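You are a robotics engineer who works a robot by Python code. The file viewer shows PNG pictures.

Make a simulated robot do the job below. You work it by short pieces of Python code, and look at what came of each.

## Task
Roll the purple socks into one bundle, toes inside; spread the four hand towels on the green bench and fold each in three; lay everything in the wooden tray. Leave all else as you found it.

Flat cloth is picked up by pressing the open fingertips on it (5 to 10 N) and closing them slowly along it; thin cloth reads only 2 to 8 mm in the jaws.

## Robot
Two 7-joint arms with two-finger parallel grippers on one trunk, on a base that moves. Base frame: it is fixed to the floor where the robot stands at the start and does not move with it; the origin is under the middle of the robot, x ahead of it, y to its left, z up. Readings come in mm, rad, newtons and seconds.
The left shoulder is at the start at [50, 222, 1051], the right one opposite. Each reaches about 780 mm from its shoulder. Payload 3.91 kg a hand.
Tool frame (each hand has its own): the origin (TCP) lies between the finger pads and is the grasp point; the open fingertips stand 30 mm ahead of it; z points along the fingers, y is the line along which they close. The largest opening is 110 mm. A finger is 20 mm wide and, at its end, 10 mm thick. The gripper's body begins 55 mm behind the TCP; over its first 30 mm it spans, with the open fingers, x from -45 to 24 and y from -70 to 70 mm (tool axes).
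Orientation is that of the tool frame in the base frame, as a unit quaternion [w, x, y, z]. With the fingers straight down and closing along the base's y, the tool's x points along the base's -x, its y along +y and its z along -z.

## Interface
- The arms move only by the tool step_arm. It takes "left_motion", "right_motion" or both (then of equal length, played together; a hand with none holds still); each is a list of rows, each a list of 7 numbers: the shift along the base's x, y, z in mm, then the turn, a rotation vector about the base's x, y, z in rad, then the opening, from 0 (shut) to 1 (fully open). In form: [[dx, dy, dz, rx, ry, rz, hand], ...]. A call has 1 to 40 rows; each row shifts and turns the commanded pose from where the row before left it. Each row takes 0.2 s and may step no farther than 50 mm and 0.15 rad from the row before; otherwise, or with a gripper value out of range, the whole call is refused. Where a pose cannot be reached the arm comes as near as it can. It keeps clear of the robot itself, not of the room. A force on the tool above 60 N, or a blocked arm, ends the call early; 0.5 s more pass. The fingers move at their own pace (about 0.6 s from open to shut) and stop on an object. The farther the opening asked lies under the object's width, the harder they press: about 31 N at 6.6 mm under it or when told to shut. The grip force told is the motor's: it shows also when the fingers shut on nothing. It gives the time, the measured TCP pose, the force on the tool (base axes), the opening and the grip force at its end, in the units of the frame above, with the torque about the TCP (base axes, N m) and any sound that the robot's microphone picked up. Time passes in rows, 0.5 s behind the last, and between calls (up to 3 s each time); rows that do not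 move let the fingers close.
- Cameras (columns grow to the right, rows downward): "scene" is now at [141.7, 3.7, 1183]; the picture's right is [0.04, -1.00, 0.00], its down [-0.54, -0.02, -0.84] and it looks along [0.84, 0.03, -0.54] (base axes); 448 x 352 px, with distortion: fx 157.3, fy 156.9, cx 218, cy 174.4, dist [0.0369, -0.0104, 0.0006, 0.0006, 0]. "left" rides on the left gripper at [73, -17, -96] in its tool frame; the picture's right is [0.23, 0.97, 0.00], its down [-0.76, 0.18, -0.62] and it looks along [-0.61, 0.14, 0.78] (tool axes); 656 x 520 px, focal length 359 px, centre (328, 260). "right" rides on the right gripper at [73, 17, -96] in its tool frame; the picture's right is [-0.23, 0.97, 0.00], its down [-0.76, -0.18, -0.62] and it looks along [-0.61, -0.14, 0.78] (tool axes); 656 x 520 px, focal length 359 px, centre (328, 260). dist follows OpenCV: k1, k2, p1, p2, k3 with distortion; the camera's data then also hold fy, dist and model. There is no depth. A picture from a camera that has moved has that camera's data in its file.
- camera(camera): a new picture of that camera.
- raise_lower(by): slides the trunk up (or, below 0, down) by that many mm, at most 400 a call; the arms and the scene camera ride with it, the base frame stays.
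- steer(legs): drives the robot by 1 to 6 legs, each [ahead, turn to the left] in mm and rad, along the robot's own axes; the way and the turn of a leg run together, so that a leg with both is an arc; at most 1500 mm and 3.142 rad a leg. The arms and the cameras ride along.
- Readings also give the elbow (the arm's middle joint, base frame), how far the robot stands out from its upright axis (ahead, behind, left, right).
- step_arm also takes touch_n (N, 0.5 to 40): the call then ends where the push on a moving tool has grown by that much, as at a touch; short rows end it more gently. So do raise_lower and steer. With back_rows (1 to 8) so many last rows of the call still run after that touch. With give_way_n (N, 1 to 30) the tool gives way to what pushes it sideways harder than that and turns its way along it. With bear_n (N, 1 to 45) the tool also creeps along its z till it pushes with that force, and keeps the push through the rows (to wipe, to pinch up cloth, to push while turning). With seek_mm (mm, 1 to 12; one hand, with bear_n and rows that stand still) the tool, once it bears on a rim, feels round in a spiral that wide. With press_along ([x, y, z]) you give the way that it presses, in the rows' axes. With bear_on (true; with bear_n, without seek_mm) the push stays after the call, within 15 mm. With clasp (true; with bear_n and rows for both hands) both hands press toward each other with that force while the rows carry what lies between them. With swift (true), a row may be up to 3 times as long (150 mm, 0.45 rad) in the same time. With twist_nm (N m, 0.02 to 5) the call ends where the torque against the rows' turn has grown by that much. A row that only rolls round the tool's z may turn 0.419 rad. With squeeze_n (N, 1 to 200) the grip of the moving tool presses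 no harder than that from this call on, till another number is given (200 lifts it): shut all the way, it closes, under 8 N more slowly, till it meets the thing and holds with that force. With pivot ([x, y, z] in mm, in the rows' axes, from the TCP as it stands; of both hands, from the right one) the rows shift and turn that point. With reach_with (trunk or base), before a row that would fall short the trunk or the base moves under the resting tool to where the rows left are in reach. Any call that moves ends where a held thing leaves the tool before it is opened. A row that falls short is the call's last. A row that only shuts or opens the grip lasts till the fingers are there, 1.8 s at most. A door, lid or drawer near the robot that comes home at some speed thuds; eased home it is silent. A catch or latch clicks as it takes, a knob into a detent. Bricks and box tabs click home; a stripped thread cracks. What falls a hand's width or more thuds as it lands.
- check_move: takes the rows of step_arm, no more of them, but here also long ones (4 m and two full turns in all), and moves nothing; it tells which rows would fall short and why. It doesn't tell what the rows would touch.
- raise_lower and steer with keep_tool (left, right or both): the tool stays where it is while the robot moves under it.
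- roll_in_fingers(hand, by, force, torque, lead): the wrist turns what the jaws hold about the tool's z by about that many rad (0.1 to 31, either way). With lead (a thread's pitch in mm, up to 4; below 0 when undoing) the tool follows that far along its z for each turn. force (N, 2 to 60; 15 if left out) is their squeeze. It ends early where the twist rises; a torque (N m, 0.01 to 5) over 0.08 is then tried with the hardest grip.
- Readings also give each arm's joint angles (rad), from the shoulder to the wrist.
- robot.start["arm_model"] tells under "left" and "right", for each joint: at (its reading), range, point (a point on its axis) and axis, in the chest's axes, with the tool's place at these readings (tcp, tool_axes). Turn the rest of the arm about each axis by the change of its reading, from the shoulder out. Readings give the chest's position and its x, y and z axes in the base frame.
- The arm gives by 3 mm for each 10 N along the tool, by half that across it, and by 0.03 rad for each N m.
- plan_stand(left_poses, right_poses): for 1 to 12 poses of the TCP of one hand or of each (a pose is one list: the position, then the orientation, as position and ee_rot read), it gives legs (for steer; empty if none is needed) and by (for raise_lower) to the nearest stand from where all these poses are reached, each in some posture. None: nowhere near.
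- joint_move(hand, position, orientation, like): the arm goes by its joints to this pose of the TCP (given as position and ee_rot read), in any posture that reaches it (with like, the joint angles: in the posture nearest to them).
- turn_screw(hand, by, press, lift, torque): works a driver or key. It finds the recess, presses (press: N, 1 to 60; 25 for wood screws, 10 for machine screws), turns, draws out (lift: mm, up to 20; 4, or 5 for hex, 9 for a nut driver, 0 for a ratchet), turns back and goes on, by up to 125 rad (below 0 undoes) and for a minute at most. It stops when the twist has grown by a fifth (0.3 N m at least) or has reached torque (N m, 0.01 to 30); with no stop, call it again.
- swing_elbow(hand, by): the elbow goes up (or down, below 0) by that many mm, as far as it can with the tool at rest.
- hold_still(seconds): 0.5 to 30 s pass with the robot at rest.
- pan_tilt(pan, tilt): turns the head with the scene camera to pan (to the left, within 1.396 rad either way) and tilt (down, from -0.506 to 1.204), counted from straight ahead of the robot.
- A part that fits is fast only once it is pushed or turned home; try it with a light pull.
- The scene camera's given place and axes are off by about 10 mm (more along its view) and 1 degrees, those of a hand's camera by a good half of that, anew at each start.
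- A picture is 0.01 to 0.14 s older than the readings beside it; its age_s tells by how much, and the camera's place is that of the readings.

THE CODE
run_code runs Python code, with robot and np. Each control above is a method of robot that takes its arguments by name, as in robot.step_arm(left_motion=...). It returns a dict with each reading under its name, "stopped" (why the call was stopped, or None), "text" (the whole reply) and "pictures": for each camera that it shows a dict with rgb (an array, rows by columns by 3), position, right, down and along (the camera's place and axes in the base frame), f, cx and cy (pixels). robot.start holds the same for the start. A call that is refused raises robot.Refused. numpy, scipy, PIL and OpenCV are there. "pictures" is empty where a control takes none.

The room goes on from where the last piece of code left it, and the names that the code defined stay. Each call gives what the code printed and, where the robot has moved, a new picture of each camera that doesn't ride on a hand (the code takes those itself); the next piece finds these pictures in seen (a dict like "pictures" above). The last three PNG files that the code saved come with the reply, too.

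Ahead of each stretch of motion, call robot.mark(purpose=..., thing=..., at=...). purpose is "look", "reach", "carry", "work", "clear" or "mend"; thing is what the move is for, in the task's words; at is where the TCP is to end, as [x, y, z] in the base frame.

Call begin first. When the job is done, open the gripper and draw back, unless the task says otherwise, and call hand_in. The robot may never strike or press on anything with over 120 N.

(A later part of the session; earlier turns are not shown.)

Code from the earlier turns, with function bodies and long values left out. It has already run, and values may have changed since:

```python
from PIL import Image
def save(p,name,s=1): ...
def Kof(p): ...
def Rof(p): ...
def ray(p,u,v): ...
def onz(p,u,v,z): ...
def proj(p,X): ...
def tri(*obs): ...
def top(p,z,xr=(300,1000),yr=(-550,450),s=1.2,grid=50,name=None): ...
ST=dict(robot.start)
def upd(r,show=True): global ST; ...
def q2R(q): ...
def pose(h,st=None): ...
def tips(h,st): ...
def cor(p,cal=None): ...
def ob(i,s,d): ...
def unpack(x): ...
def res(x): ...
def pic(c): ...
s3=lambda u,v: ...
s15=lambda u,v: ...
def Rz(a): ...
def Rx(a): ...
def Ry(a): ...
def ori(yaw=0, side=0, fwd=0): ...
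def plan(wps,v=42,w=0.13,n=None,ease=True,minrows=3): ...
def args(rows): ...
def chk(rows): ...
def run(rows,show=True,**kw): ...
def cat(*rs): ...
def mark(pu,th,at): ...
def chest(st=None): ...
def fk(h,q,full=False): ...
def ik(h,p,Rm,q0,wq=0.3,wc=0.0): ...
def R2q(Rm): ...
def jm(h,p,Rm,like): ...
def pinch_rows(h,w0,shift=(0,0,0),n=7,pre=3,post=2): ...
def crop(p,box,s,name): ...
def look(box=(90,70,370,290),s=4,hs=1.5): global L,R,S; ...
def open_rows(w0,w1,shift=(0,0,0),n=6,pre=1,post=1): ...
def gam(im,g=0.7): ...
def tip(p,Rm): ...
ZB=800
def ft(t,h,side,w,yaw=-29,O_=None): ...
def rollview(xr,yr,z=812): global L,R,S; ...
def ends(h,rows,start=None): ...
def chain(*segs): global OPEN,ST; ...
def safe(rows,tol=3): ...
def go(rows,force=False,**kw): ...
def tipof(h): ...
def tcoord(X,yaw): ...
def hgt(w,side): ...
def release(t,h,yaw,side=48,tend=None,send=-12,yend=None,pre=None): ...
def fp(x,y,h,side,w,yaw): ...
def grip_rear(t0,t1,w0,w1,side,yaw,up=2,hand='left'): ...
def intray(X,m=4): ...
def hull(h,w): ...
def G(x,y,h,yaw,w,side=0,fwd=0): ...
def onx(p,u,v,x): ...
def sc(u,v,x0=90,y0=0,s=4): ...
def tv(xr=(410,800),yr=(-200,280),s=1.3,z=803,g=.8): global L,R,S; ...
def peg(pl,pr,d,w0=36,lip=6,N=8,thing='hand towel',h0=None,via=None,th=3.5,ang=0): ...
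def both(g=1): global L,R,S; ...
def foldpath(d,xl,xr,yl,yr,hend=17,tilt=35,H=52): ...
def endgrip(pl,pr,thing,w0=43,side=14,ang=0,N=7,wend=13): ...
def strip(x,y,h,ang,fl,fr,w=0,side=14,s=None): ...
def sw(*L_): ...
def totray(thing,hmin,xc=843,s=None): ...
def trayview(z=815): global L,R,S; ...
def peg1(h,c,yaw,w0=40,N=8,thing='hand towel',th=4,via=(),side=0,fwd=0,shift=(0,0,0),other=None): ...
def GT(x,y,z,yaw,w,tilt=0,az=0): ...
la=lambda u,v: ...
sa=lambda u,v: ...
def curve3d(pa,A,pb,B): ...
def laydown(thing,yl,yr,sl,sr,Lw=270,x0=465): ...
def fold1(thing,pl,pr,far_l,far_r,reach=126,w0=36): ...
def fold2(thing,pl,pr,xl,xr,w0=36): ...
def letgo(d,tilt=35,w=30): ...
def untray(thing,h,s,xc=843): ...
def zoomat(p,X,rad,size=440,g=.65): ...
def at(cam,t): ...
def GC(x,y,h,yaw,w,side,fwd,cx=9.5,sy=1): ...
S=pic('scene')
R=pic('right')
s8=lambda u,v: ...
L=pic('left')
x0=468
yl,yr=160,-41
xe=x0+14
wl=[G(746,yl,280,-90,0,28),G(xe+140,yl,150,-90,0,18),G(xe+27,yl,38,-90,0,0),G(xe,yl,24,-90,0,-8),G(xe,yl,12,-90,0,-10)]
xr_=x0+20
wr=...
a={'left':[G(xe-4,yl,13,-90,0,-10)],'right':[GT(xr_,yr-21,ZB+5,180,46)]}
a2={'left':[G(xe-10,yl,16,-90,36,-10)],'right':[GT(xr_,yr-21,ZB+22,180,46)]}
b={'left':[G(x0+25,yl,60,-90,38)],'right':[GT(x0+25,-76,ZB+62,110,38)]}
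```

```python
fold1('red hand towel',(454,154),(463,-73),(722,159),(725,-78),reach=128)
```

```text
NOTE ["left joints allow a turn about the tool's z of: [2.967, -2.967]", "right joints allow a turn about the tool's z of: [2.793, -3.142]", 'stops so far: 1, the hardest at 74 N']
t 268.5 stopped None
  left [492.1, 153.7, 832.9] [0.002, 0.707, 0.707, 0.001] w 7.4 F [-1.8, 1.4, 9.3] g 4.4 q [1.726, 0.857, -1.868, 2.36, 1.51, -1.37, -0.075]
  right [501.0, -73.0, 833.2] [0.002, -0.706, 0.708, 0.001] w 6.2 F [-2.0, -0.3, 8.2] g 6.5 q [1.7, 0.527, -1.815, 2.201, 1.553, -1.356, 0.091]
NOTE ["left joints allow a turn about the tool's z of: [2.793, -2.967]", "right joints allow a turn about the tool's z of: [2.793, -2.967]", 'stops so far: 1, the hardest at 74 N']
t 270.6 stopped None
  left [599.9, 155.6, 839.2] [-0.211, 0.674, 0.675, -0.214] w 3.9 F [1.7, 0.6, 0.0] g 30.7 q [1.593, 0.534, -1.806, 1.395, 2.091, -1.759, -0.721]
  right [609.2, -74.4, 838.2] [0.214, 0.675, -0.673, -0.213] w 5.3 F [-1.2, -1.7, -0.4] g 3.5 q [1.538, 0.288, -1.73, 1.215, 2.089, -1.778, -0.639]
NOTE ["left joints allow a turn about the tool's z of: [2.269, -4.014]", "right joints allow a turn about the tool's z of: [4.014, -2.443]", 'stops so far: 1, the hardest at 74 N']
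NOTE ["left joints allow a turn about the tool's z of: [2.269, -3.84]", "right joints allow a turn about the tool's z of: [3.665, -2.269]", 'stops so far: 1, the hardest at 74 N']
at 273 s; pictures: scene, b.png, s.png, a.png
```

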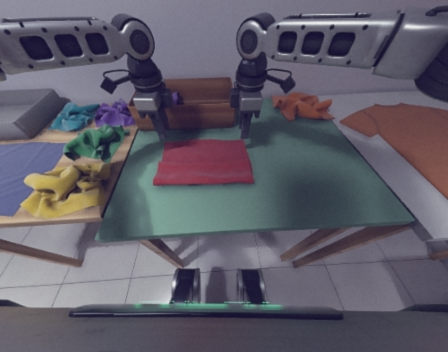

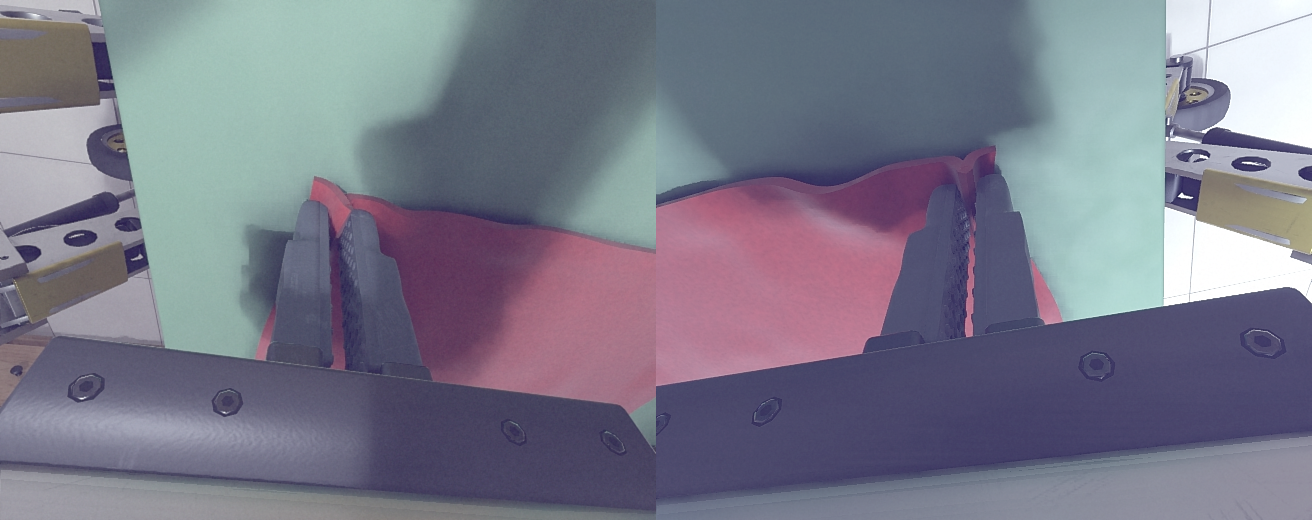

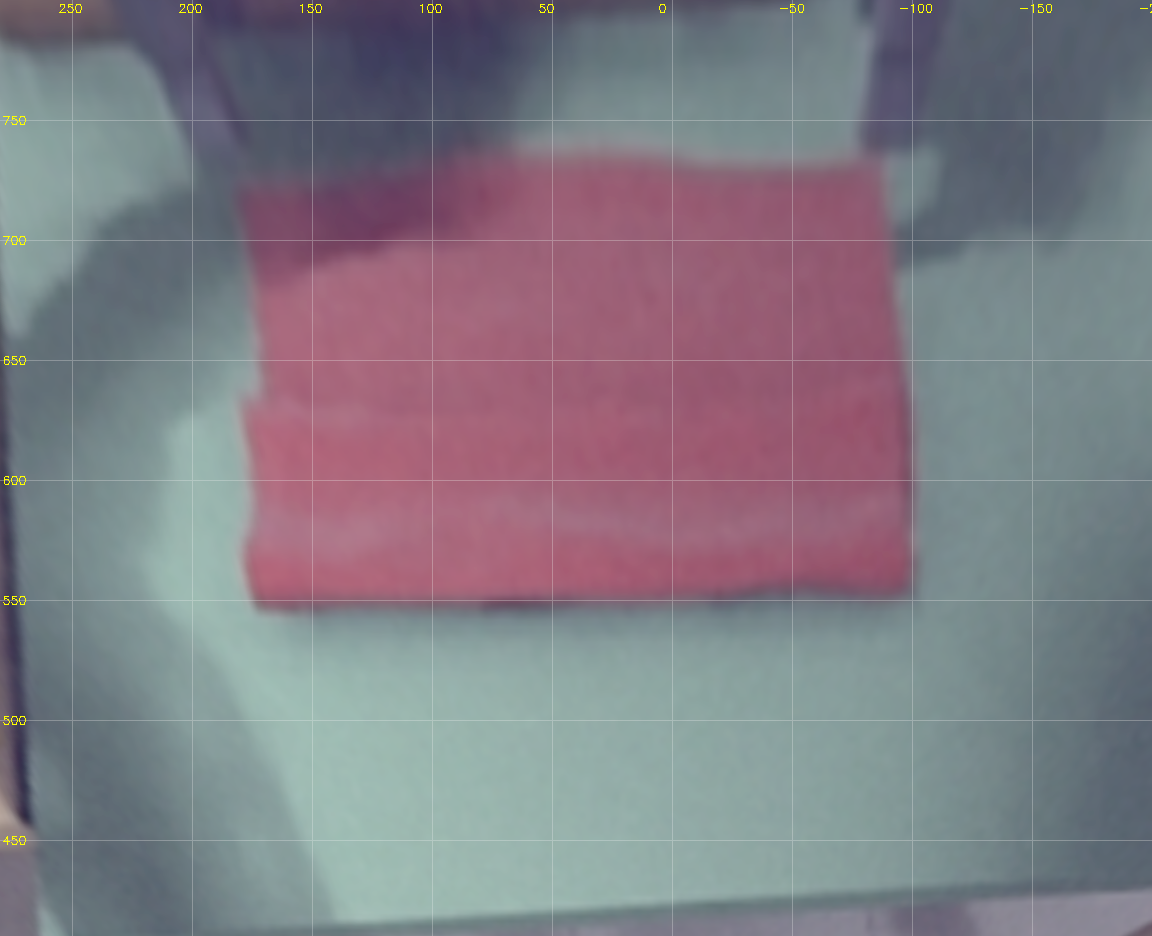

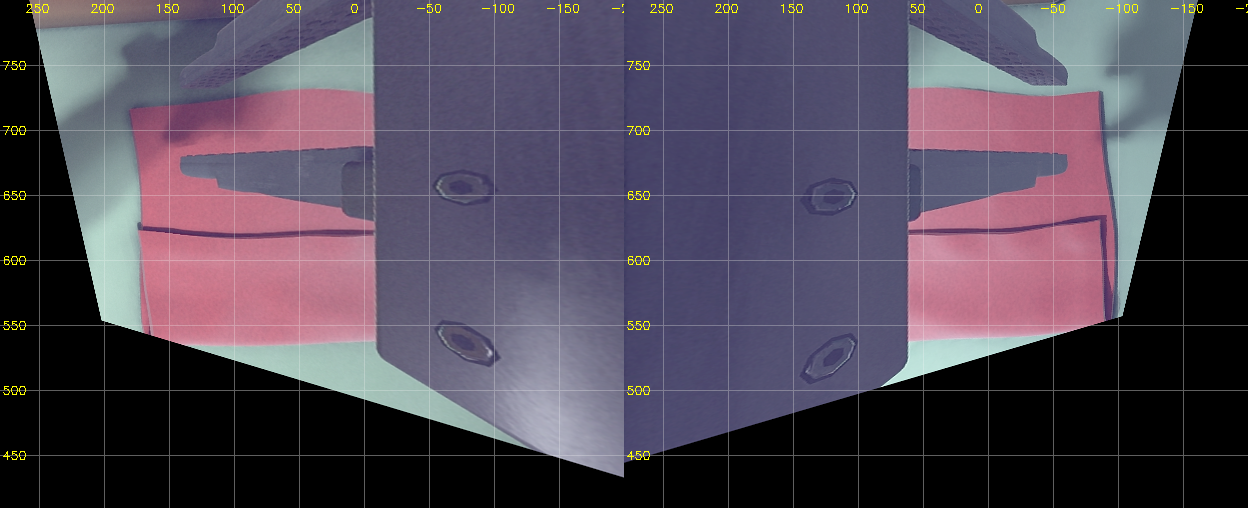

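```python
def fold2(thing,pl,pr,xl,xr,w0=36):
    peg(pl,pr,-1,thing=thing,w0=w0);both(.7)
    if min(ST['left_width'],ST['right_width'])<2: print('MISSED');return False
    f=foldpath(-1,xl,xr,pl[1]-2,pr[1]-5,hend=22,H=54,tilt=33)
    mark('work',thing,f['left'][-1][0]);go(plan(f,v=20,w=.14))
    if min(ST['left_width'],ST['right_width'])<1.5: print('LOST');tv();return False
    a,b=letgo(-1)
    b['left']+=[G(xl-12,pl[1],68,-45,43,0),G(xl-4,pl[1]-3,48,0,43,-14)];b['right']+=[G(xr-12,pr[1]-8,68,45,43,0),G(xr-4,pr[1]-8,48,0,43,14)]
    mark('reach',thing,b['left'][-1][0]);go(chain((a,dict(n=2,ease=False)),(b,dict(v=26,w=.14))),show=False)
    tv(z=808,g=.65);return True
fold2('red hand towel',(717,161),(729,-71),586,595)
```

```text
NOTE ["left joints allow a turn about the tool's z of: [2.269, -3.665]", "right joints allow a turn about the tool's z of: [3.665, -2.269]", 'stops so far: 1, the hardest at 74 N']
t 276.3 stopped None
  left [678.9, 160.8, 832.9] [0.004, 0.705, 0.709, -0.001] w 6.4 F [3.2, 0.3, 8.4] g 6.3 q [1.681, 0.62, -1.834, 1.578, 1.662, -1.363, -0.627]
  right [690.3, -70.2, 833.2] [0.007, -0.705, 0.71, -0.001] w 6.4 F [2.4, 0.2, 7.3] g 4.2 q [1.651, 0.346, -1.796, 1.403, 1.676, -1.377, -0.527]
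NOTE ["left joints allow a turn about the tool's z of: [2.269, -3.665]", "right joints allow a turn about the tool's z of: [3.491, -2.443]", 'stops so far: 1, the hardest at 74 N']
t 278.5 stopped None
  left [568.6, 159.1, 844.0] [0.198, 0.68, 0.677, 0.2] w 3.9 F [0.2, -3.1, 3.1] g 31.2 q [1.733, 0.869, -1.969, 2.445, 0.843, -1.361, 0.14]
  right [578.2, -76.0, 842.8] [0.193, -0.679, 0.68, -0.2] w 3.9 F [1.7, 3.9, 1.3] g 31.5 q [1.766, 0.483, -1.957, 2.274, 0.955, -1.396, 0.34]
NOTE ["left joints allow a turn about the tool's z of: [3.491, -3.665]", "right joints allow a turn about the tool's z of: [3.316, -3.84]", 'stops so far: 1, the hardest at 74 N']
NOTE ["left joints allow a turn about the tool's z of: [4.014, -1.92]", "right joints allow a turn about the tool's z of: [1.745, -4.189]", 'stops so far: 1, the hardest at 74 N']
at 282 s; pictures: scene, b.png, s.png, a.png
```

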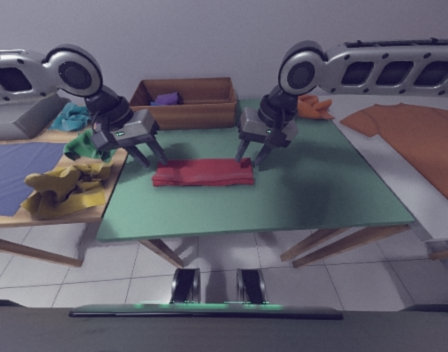

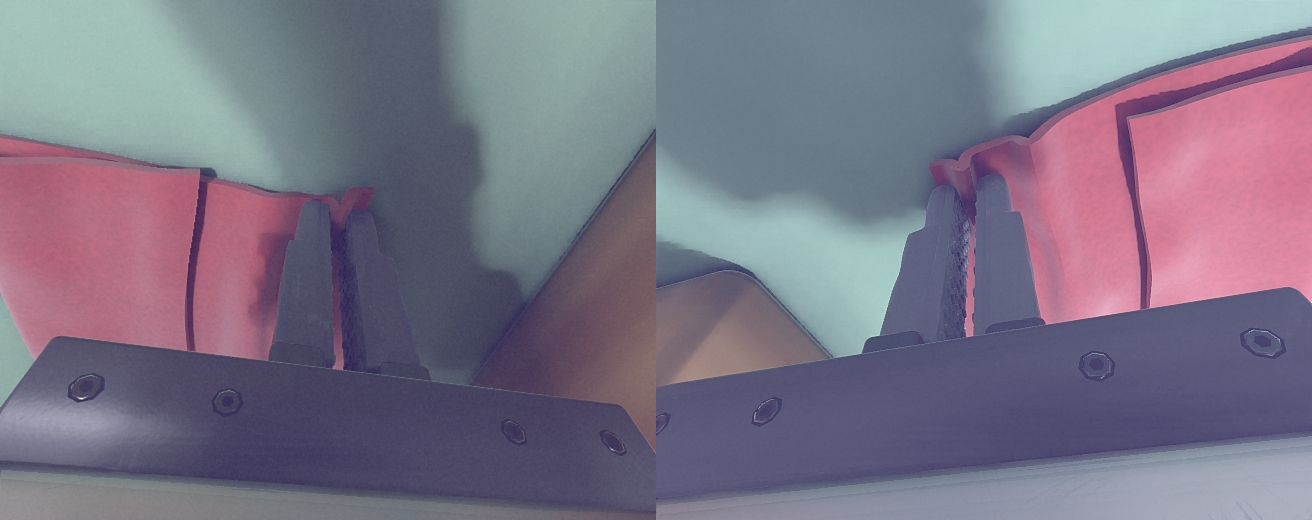

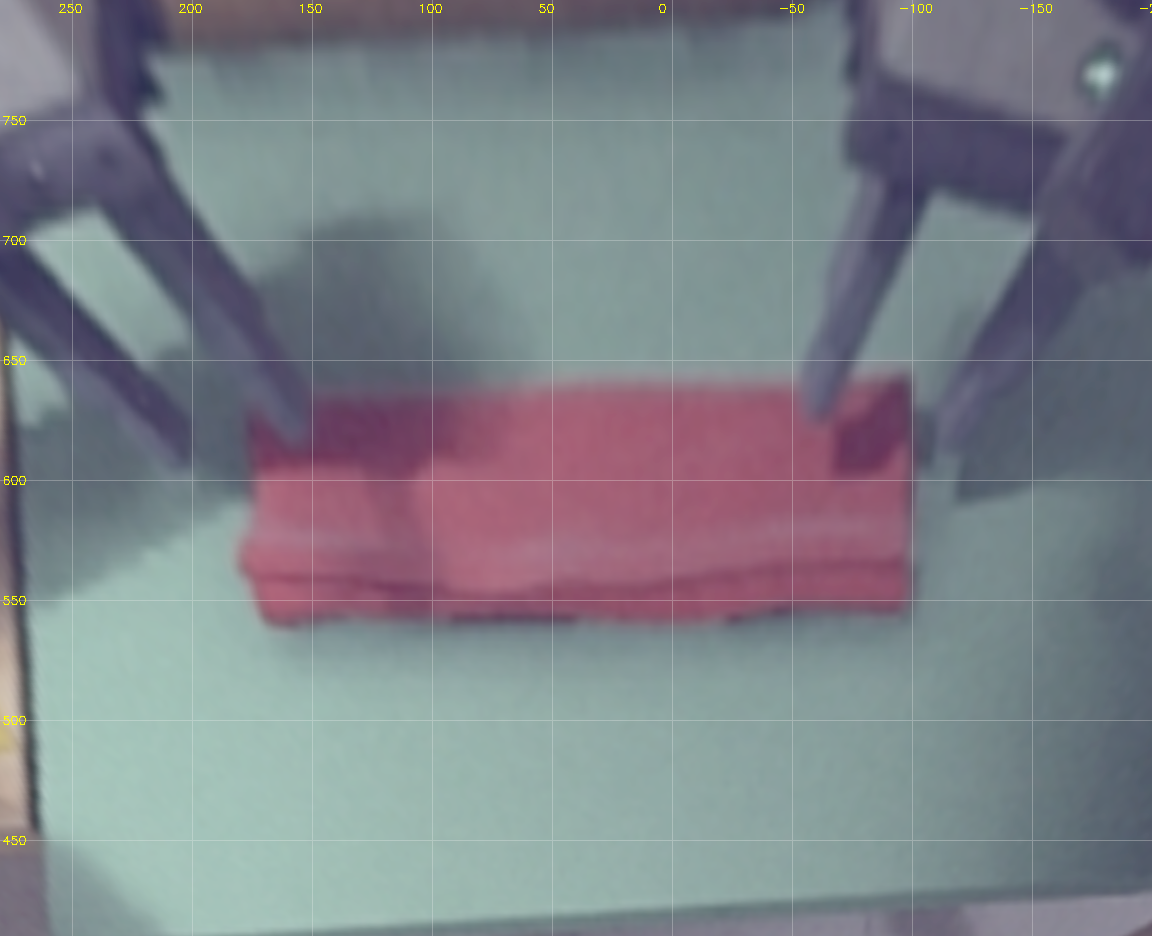

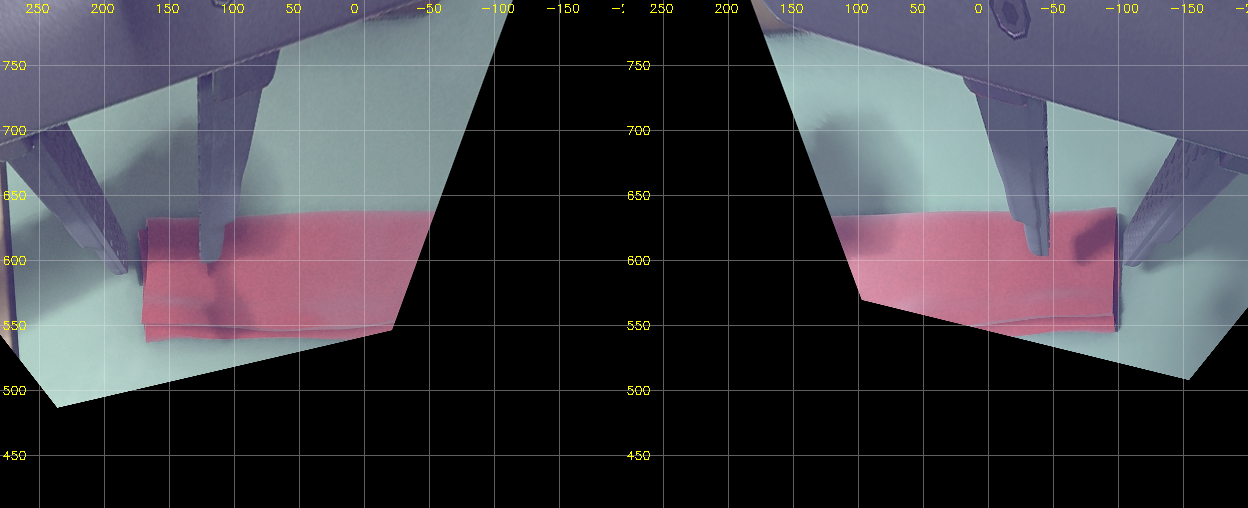

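```python
print(tipof('left'),tipof('right'))
```

```text
[581.96190595 158.13813151 847.5931524 ] [590.9712585  -79.63790815 847.19273815]
at 282 s; pictures: none, as the robot has not moved
```

```python
tv(z=808,g=.65)
```

```text
at 282 s; pictures: s.png, a.png
```

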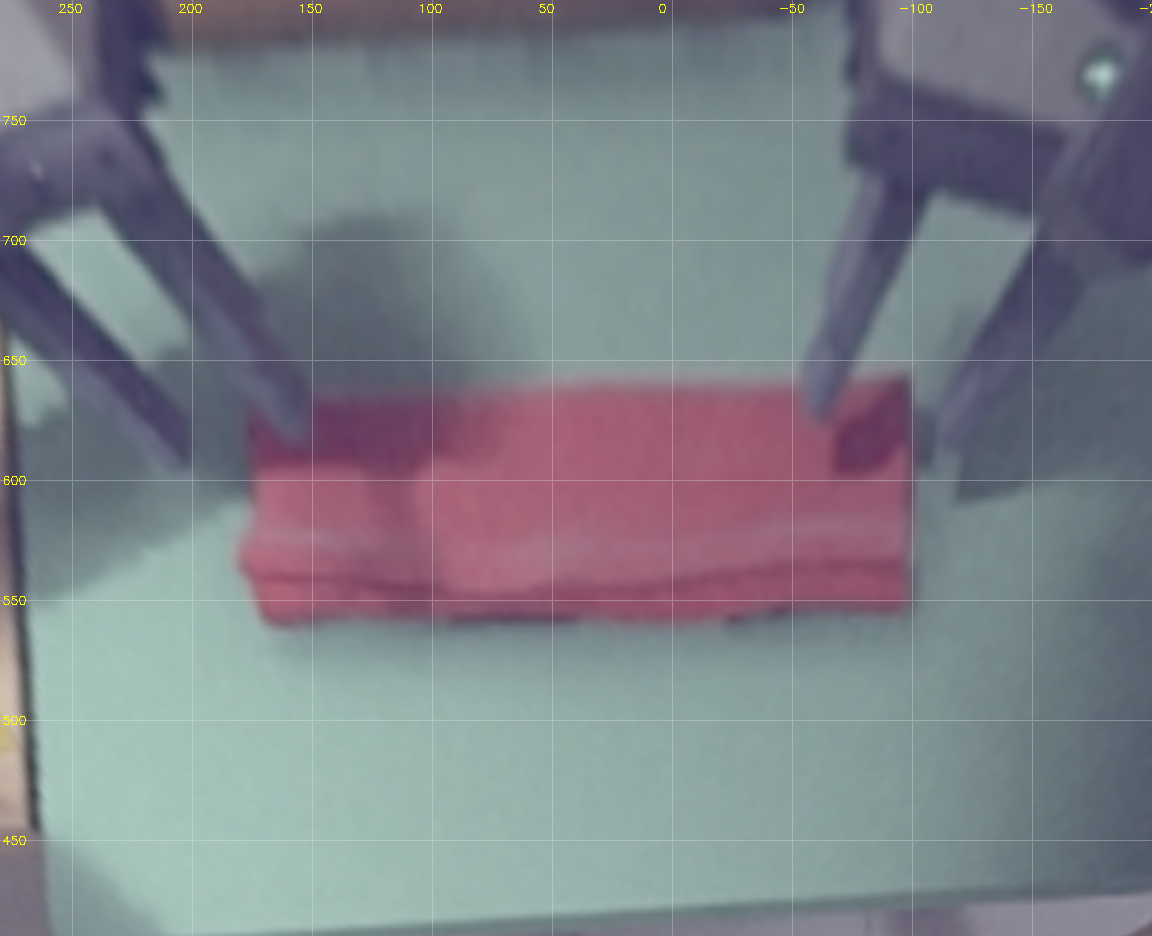

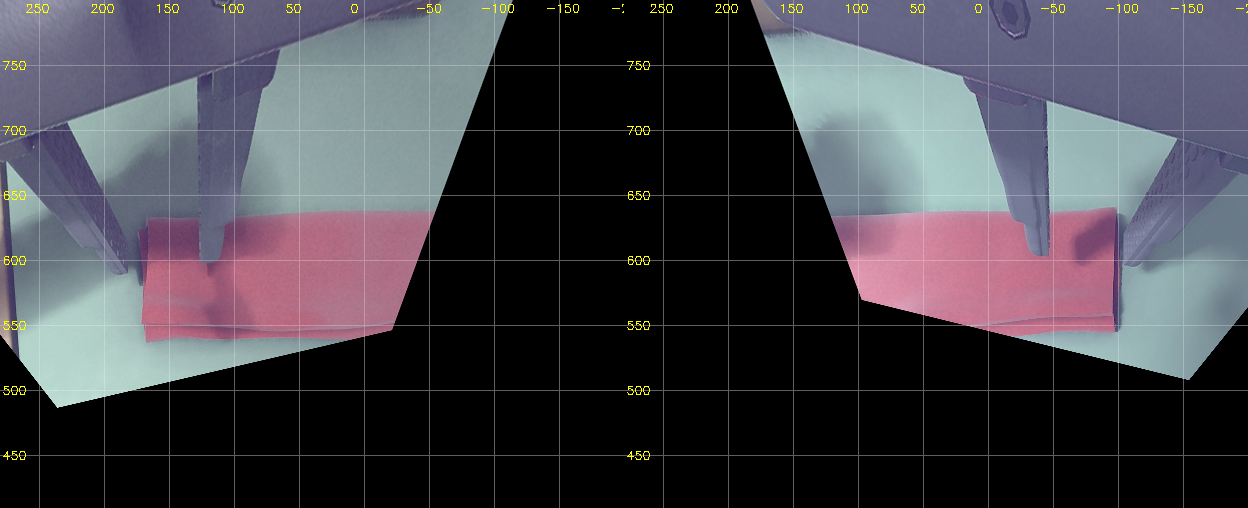

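```python
endgrip((586,172),(592,-100),'red hand towel')
print(ST['left_width'],ST['right_width']);both(.7)
```

```text
NOTE ["left joints allow a turn about the tool's z of: [4.014, -1.92]", "right joints allow a turn about the tool's z of: [1.745, -4.189]", 'stops so far: 1, the hardest at 74 N']
t 285.8 stopped None
  left [585.9, 145.2, 838.3] [0.005, -0.002, 0.993, -0.122] w 9.2 F [-0.3, 2.3, 7.1] g 30.5 q [1.686, 0.887, -1.813, 2.025, 1.669, -1.176, 1.108]
  right [592.7, -72.3, 838.4] [0.001, 0.001, 0.993, 0.121] w 9.2 F [0.3, -0.7, 5.1] g 31.0 q [1.674, 0.632, -1.796, 1.923, 1.667, -1.157, 1.258]
NOTE ["left joints allow a turn about the tool's z of: [4.014, -1.92]", "right joints allow a turn about the tool's z of: [1.745, -4.189]", 'stops so far: 1, the hardest at 74 N']
9.2 9.2
at 286 s; pictures: scene, b.png
```

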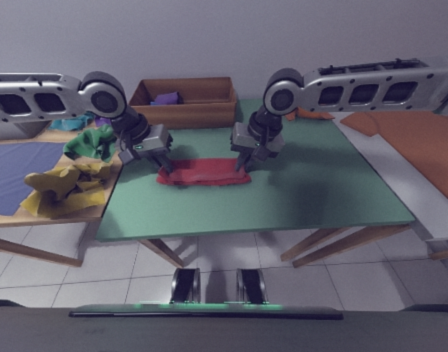

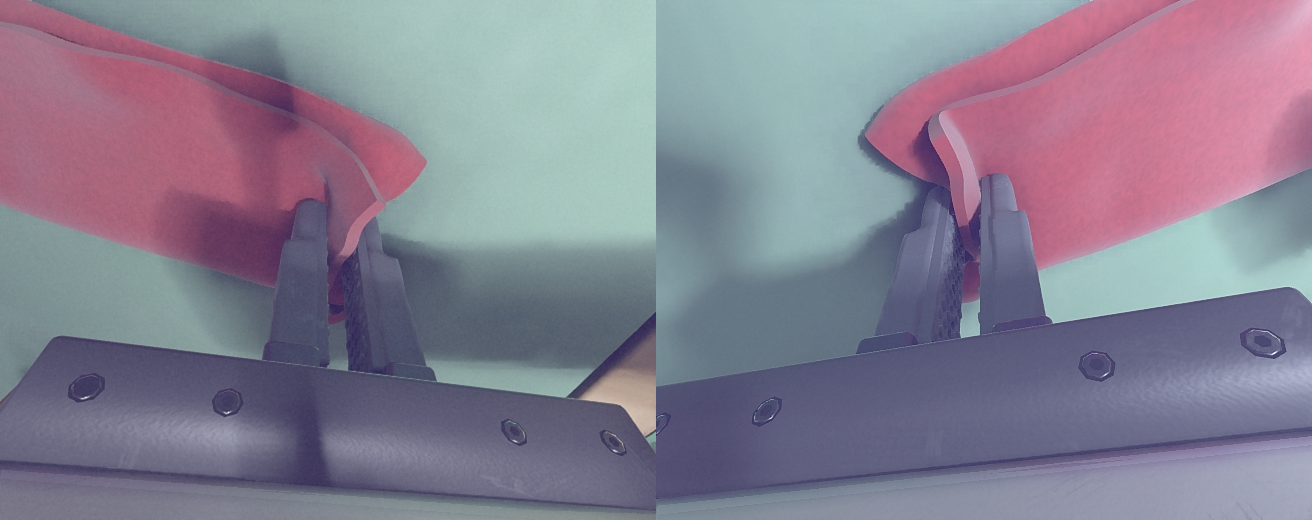

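```python
sp=np.linalg.norm(tipof('left')-tipof('right'));c=(tipof('left')+tipof('right'))/2
print(sp,c)
wp=sw(strip(c[0]+4,c[1]+2,55,0,0,0),strip(685,75,138,2,6,9,s=sp+4))
mark('carry','red hand towel',wp['left'][-1][0]); go(plan(wp,v=28))
both(.7)
```

```text
203.14048052087261 [589.4895167   36.42147999 809.23579638]
t 287.9 stopped None
  left [677.9, 185.0, 964.5] [0.05, -0.022, 0.992, -0.118] w 9.0 F [-0.7, -0.8, -0.2] g 29.5 q [1.862, 0.827, -1.663, 1.653, 1.857, -1.431, 0.873]
  right [683.4, -35.2, 963.5] [0.071, -0.01, 0.99, 0.121] w 8.5 F [1.3, 0.0, -1.5] g 28.3 q [1.836, 0.429, -1.634, 1.538, 1.794, -1.346, 1.087]
NOTE ["left joints allow a turn about the tool's z of: [3.84, -2.094]", "right joints allow a turn about the tool's z of: [1.92, -4.014]", 'stops so far: 1, the hardest at 74 N']
at 288 s; pictures: scene, b.png
```

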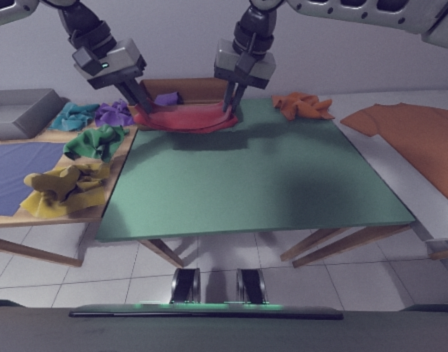

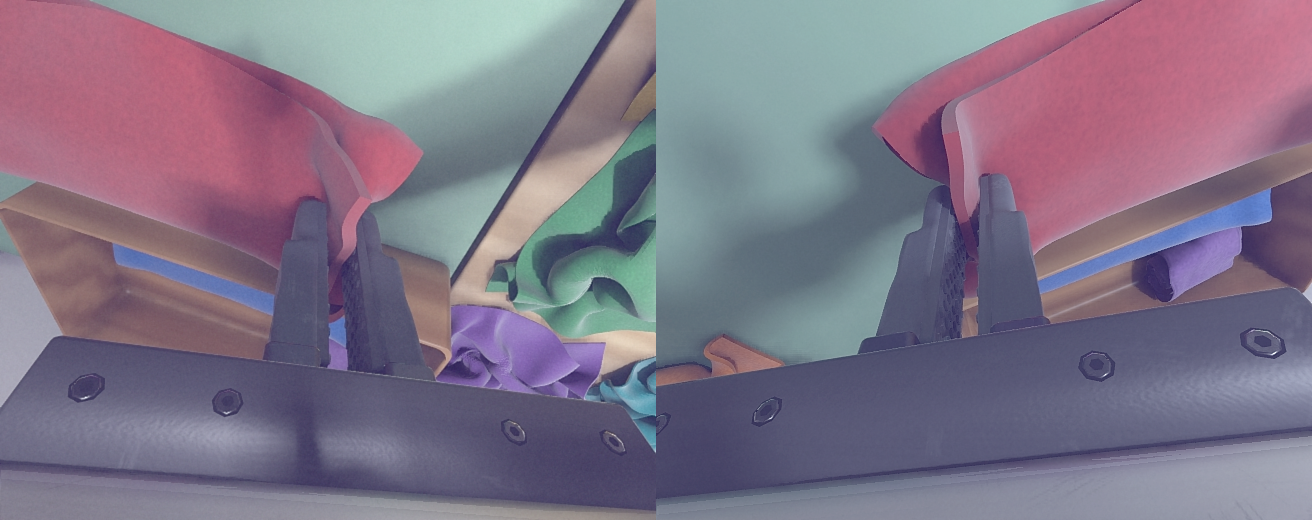

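```python
hh,ss=totray('red hand towel',54,xc=841,s=sp+8);print(hh,ss)
both(.7)
```

```text
t 290.7 stopped None
  left [829.3, 224.7, 883.4] [0.091, -0.034, 0.993, -0.071] w 9.0 F [0.8, -3.8, 0.6] g 29.6 q [1.665, 0.456, -1.742, 0.826, 1.784, -1.311, 0.422]
  right [838.8, 6.7, 882.2] [0.146, -0.017, 0.986, 0.076] w 8.5 F [0.3, 2.7, 0.8] g 28.7 q [1.611, -0.124, -1.667, 0.473, 1.646, -1.23, 0.562]
NOTE ["left joints allow a turn about the tool's z of: [3.316, -2.618]", "right joints allow a turn about the tool's z of: [2.443, -3.491]", 'stops so far: 1, the hardest at 74 N']
54 211.14048052087261
at 291 s; pictures: scene, b.png
```

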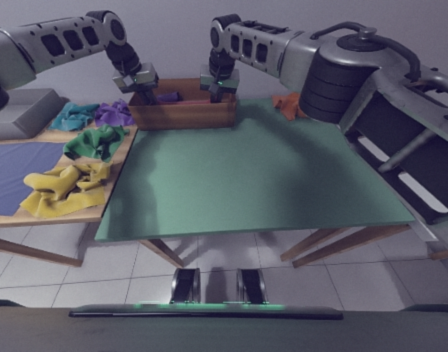

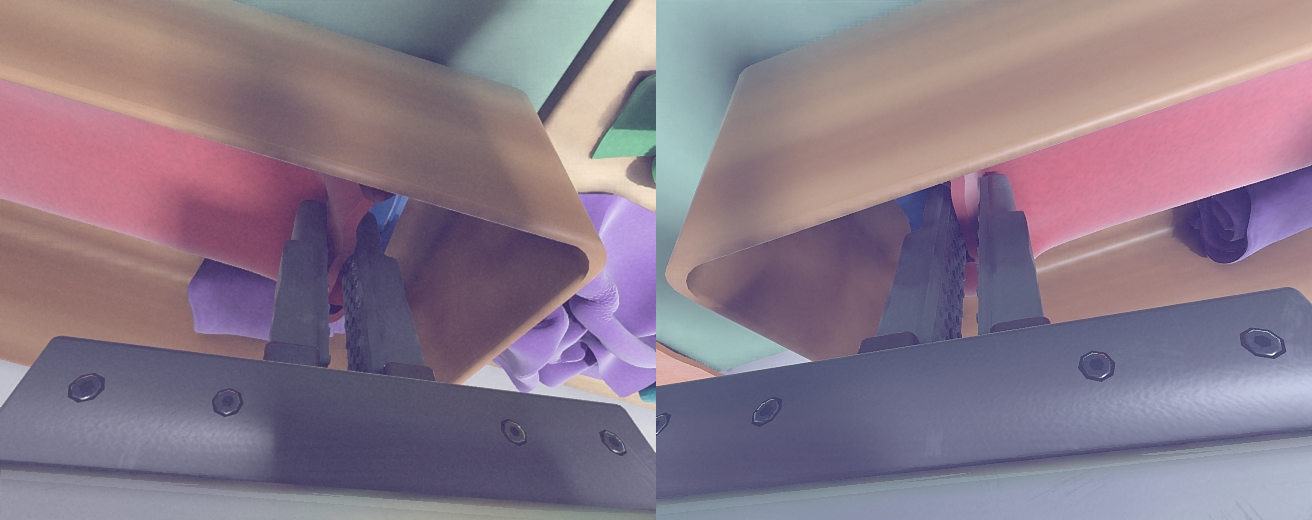

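```python
untray('red hand towel',hh,ss,xc=841); trayview(z=845)
```

```text
t 293.0 stopped None
  left [804.3, 237.6, 1014.1] [0.055, -0.034, 0.996, -0.066] w 41.9 F [-0.6, 0.6, -0.1] g 0.0 q [1.866, 0.429, -1.653, 0.728, 1.806, -1.653, 0.389]
  right [815.2, -26.7, 1013.5] [0.139, -0.021, 0.987, 0.073] w 42.6 F [-0.6, -0.9, 0.5] g 0.1 q [1.847, 0.028, -1.607, 0.674, 1.719, -1.456, 0.614]
NOTE ["left joints allow a turn about the tool's z of: [3.316, -2.618]", "right joints allow a turn about the tool's z of: [2.443, -3.491]", 'stops so far: 1, the hardest at 74 N']
at 293 s; pictures: scene, b.png, a.png
```

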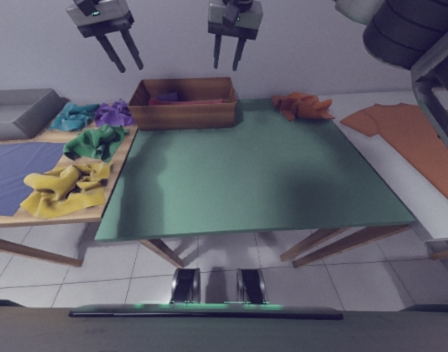

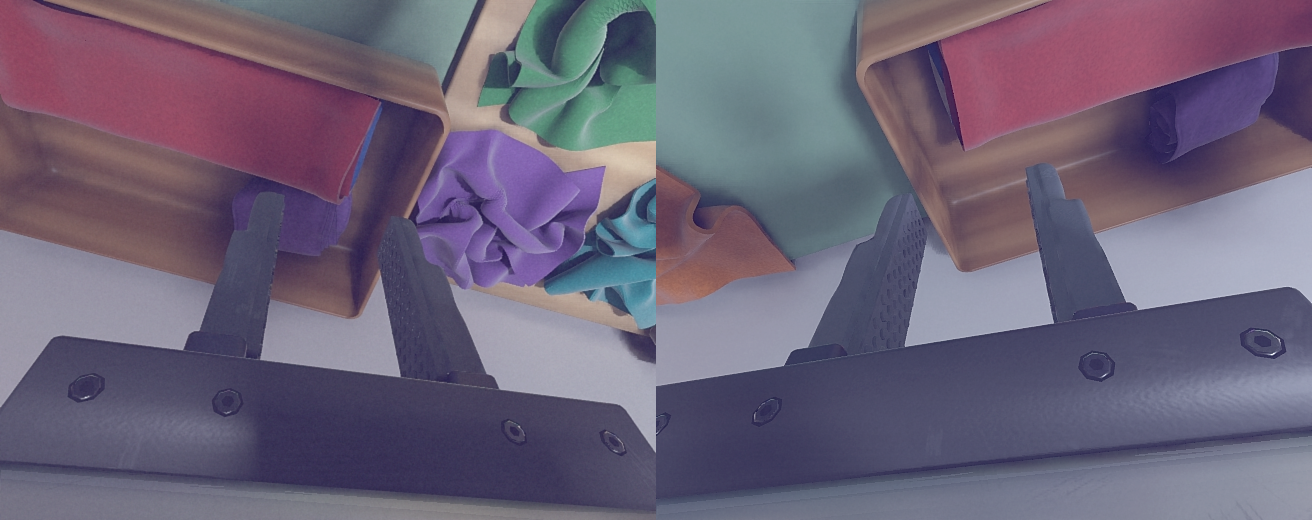

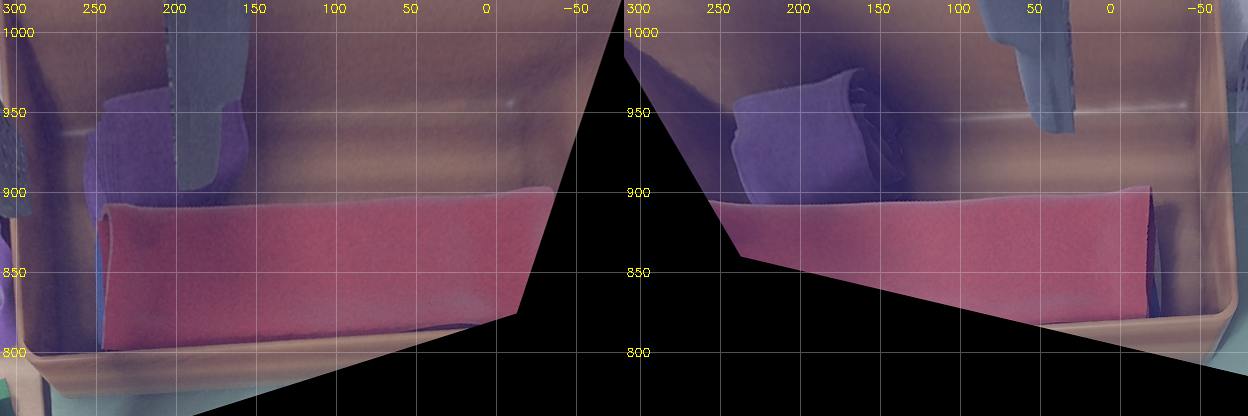

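```python
Image.fromarray(gam(top(S,806,(740,1080),(-520,-160),2.6),.7)).save('s.png')
Image.fromarray(gam(top(R,806,(740,1080),(-520,-160),2.6),.7)).save('a.png')
```

```text
at 293 s; pictures: s.png, a.png
```

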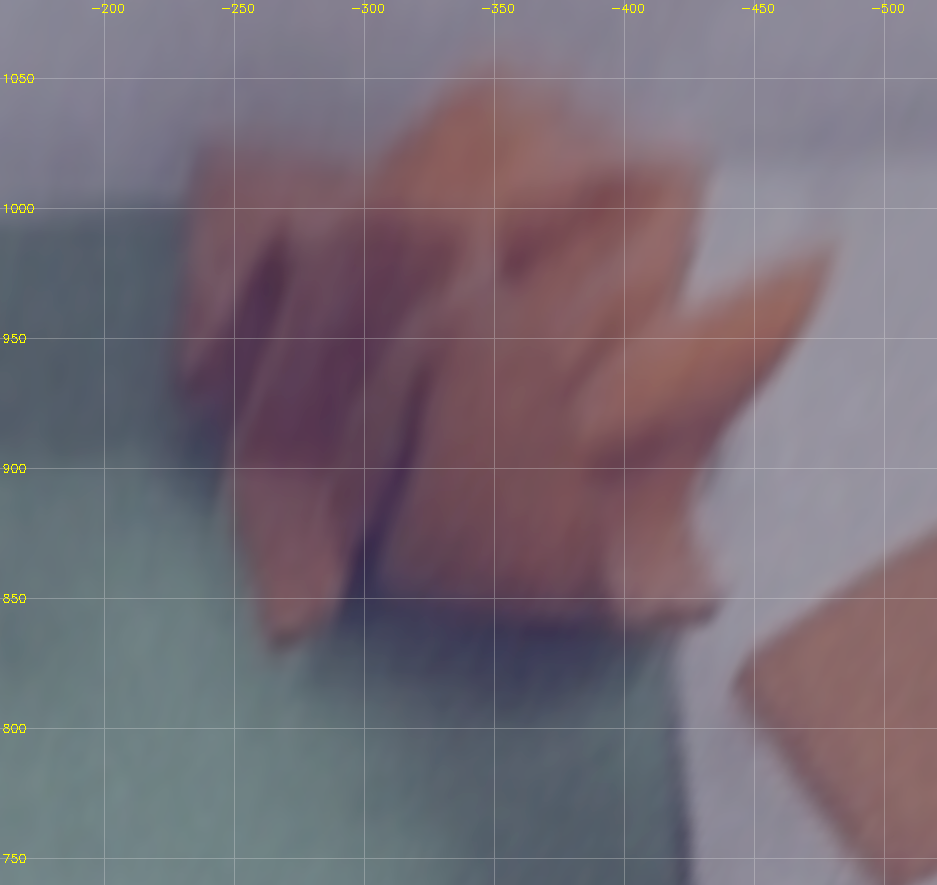

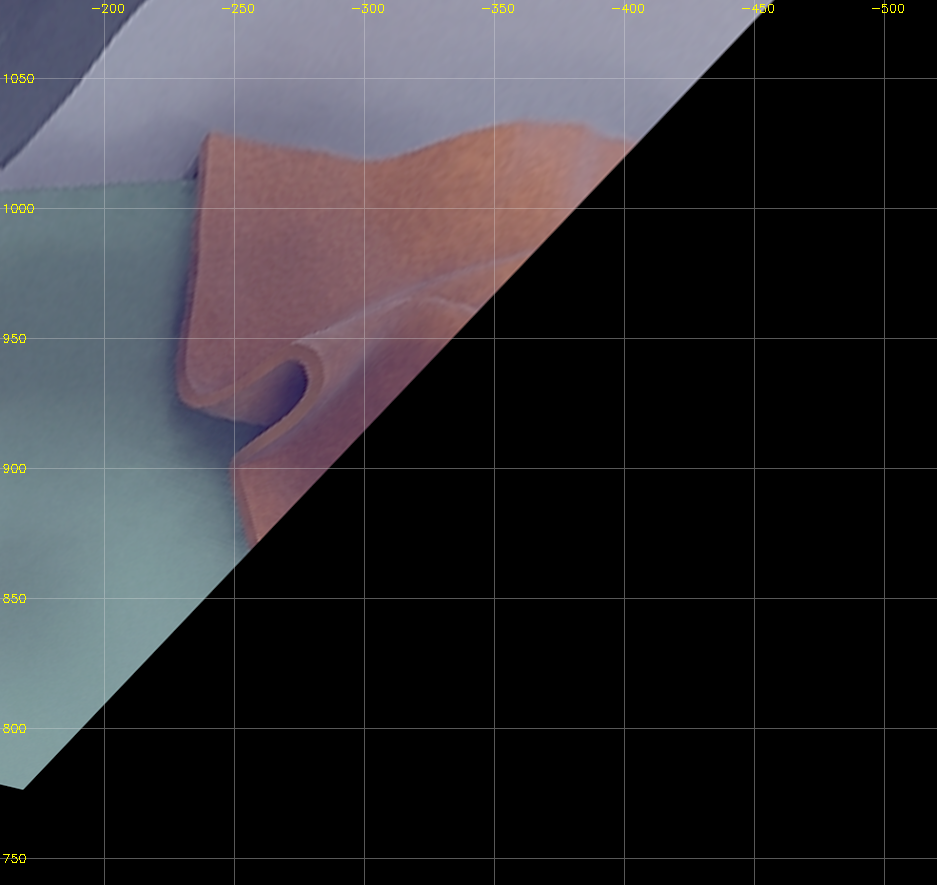

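```python
wp={'right':[G(790,-140,170,45,40,-6,12),G(815,-272,95,90,40,-16,4)],
    'left':[G(715,185,195,-35,50,0,30),G(610,140,175,-80,56,0,58)]}
rows=plan(wp,v=36,w=.14);safe(rows);r=chk(rows)
print(len(rows['left']))
for side in (-10,-14,-18):
    rr=chain((wp,dict(v=36,w=.14)),({'right':[GC(850,-275,3,90,40,side,0,cx=0)],'left':[G(610,140,175,-80,56,0,58)]},dict(v=30)))
    print(side);chk(rr)
```

```text
every row is in reach
14
-10
right hand would fall short: row 19, 20 (row 19: the arm is stretched; short by 9.0 mm and 0.017 rad; no clear posture reaches the last pose from here; it does with the base 100.0 mm ahead and 0.0 to the left; it does with the tool turned by [0.0, -0.524, 0.0] rad about the base axes; with reach_with the robot looks for a place from which the rows are in reach)
-14
every row is in reach
-18
every row is in reach
at 293 s; pictures: scene
```

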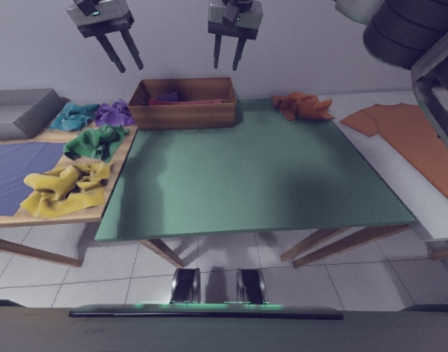

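```python
R_old=R
mark('reach','orange hand towel',wp['right'][-1][0]);go(rows)
look(box=(230,60,380,180),s=6)
Image.fromarray(gam(top(R,804,(740,1080),(-520,-160),2.6),.7)).save('a.png')
save(R,'r.png',1.5)
```

```text
t 296.2 stopped None
  left [606.4, 164.5, 991.5] [0.371, 0.562, 0.671, -0.311] w 53.8 F [-0.4, 2.0, 0.2] g 0.1 q [1.532, 1.262, -1.393, 1.99, 2.32, -0.935, -0.857]
  right [806.7, -274.4, 923.2] [-0.124, 0.702, -0.697, 0.077] w 39.6 F [2.0, -0.2, -0.3] g 0.0 q [1.731, 0.667, -1.686, 1.114, 1.628, -1.326, -1.131]
NOTE ["left joints allow a turn about the tool's z of: [2.269, -4.014]", "right joints allow a turn about the tool's z of: [4.189, -1.745]", 'stops so far: 1, the hardest at 74 N']
at 296 s; pictures: scene, s.png, a.png, r.png
```

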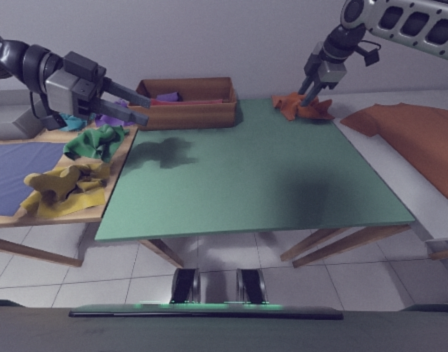

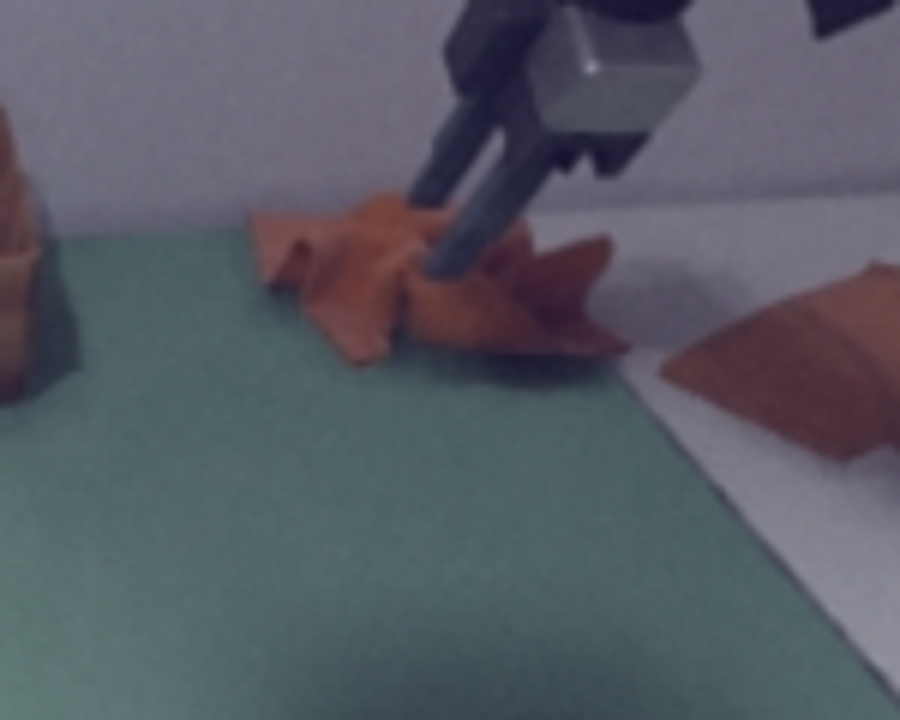

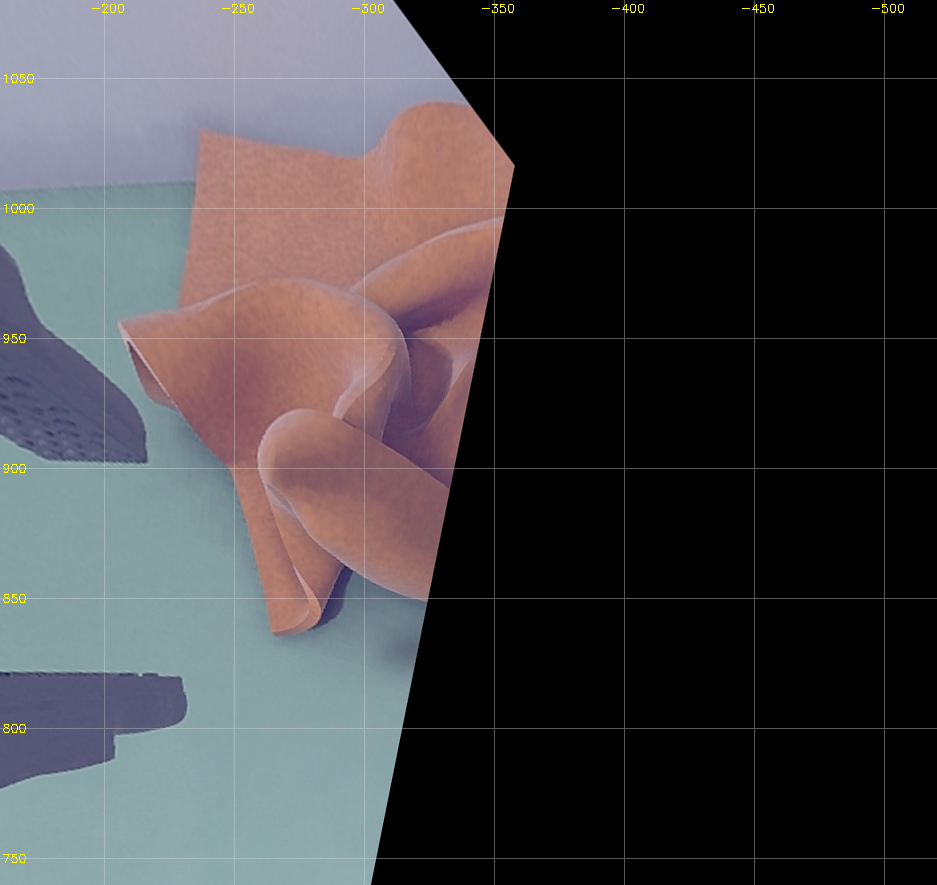

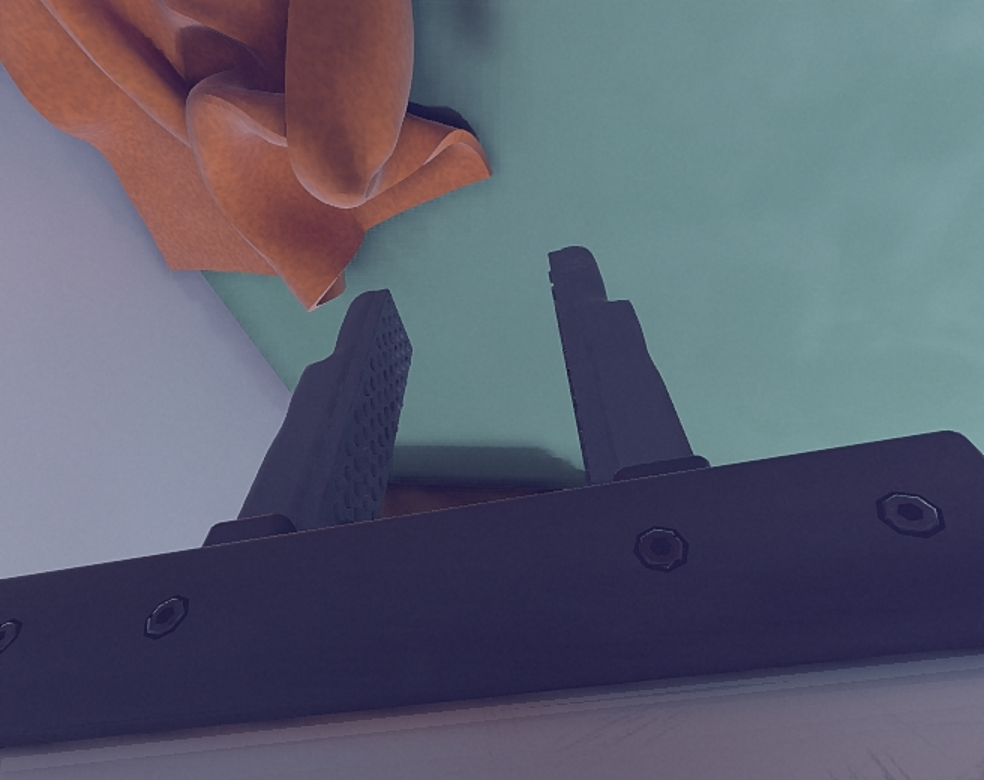

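```python
a=zoomat(R,(865,-280,810),60,700,.6);b=zoomat(S,(865,-280,810),60,700,.6)
Image.fromarray(np.hstack([a,b])).save('a.png')
crop(R,(220,40,350,170),7,'r.png')
crop(S,(268,88,312,128),20,'s.png')
print(R['position'])
```

```text
[ 762.03643537 -343.39733074 1000.0074614 ]
at 296 s; pictures: a.png, r.png, s.png
```

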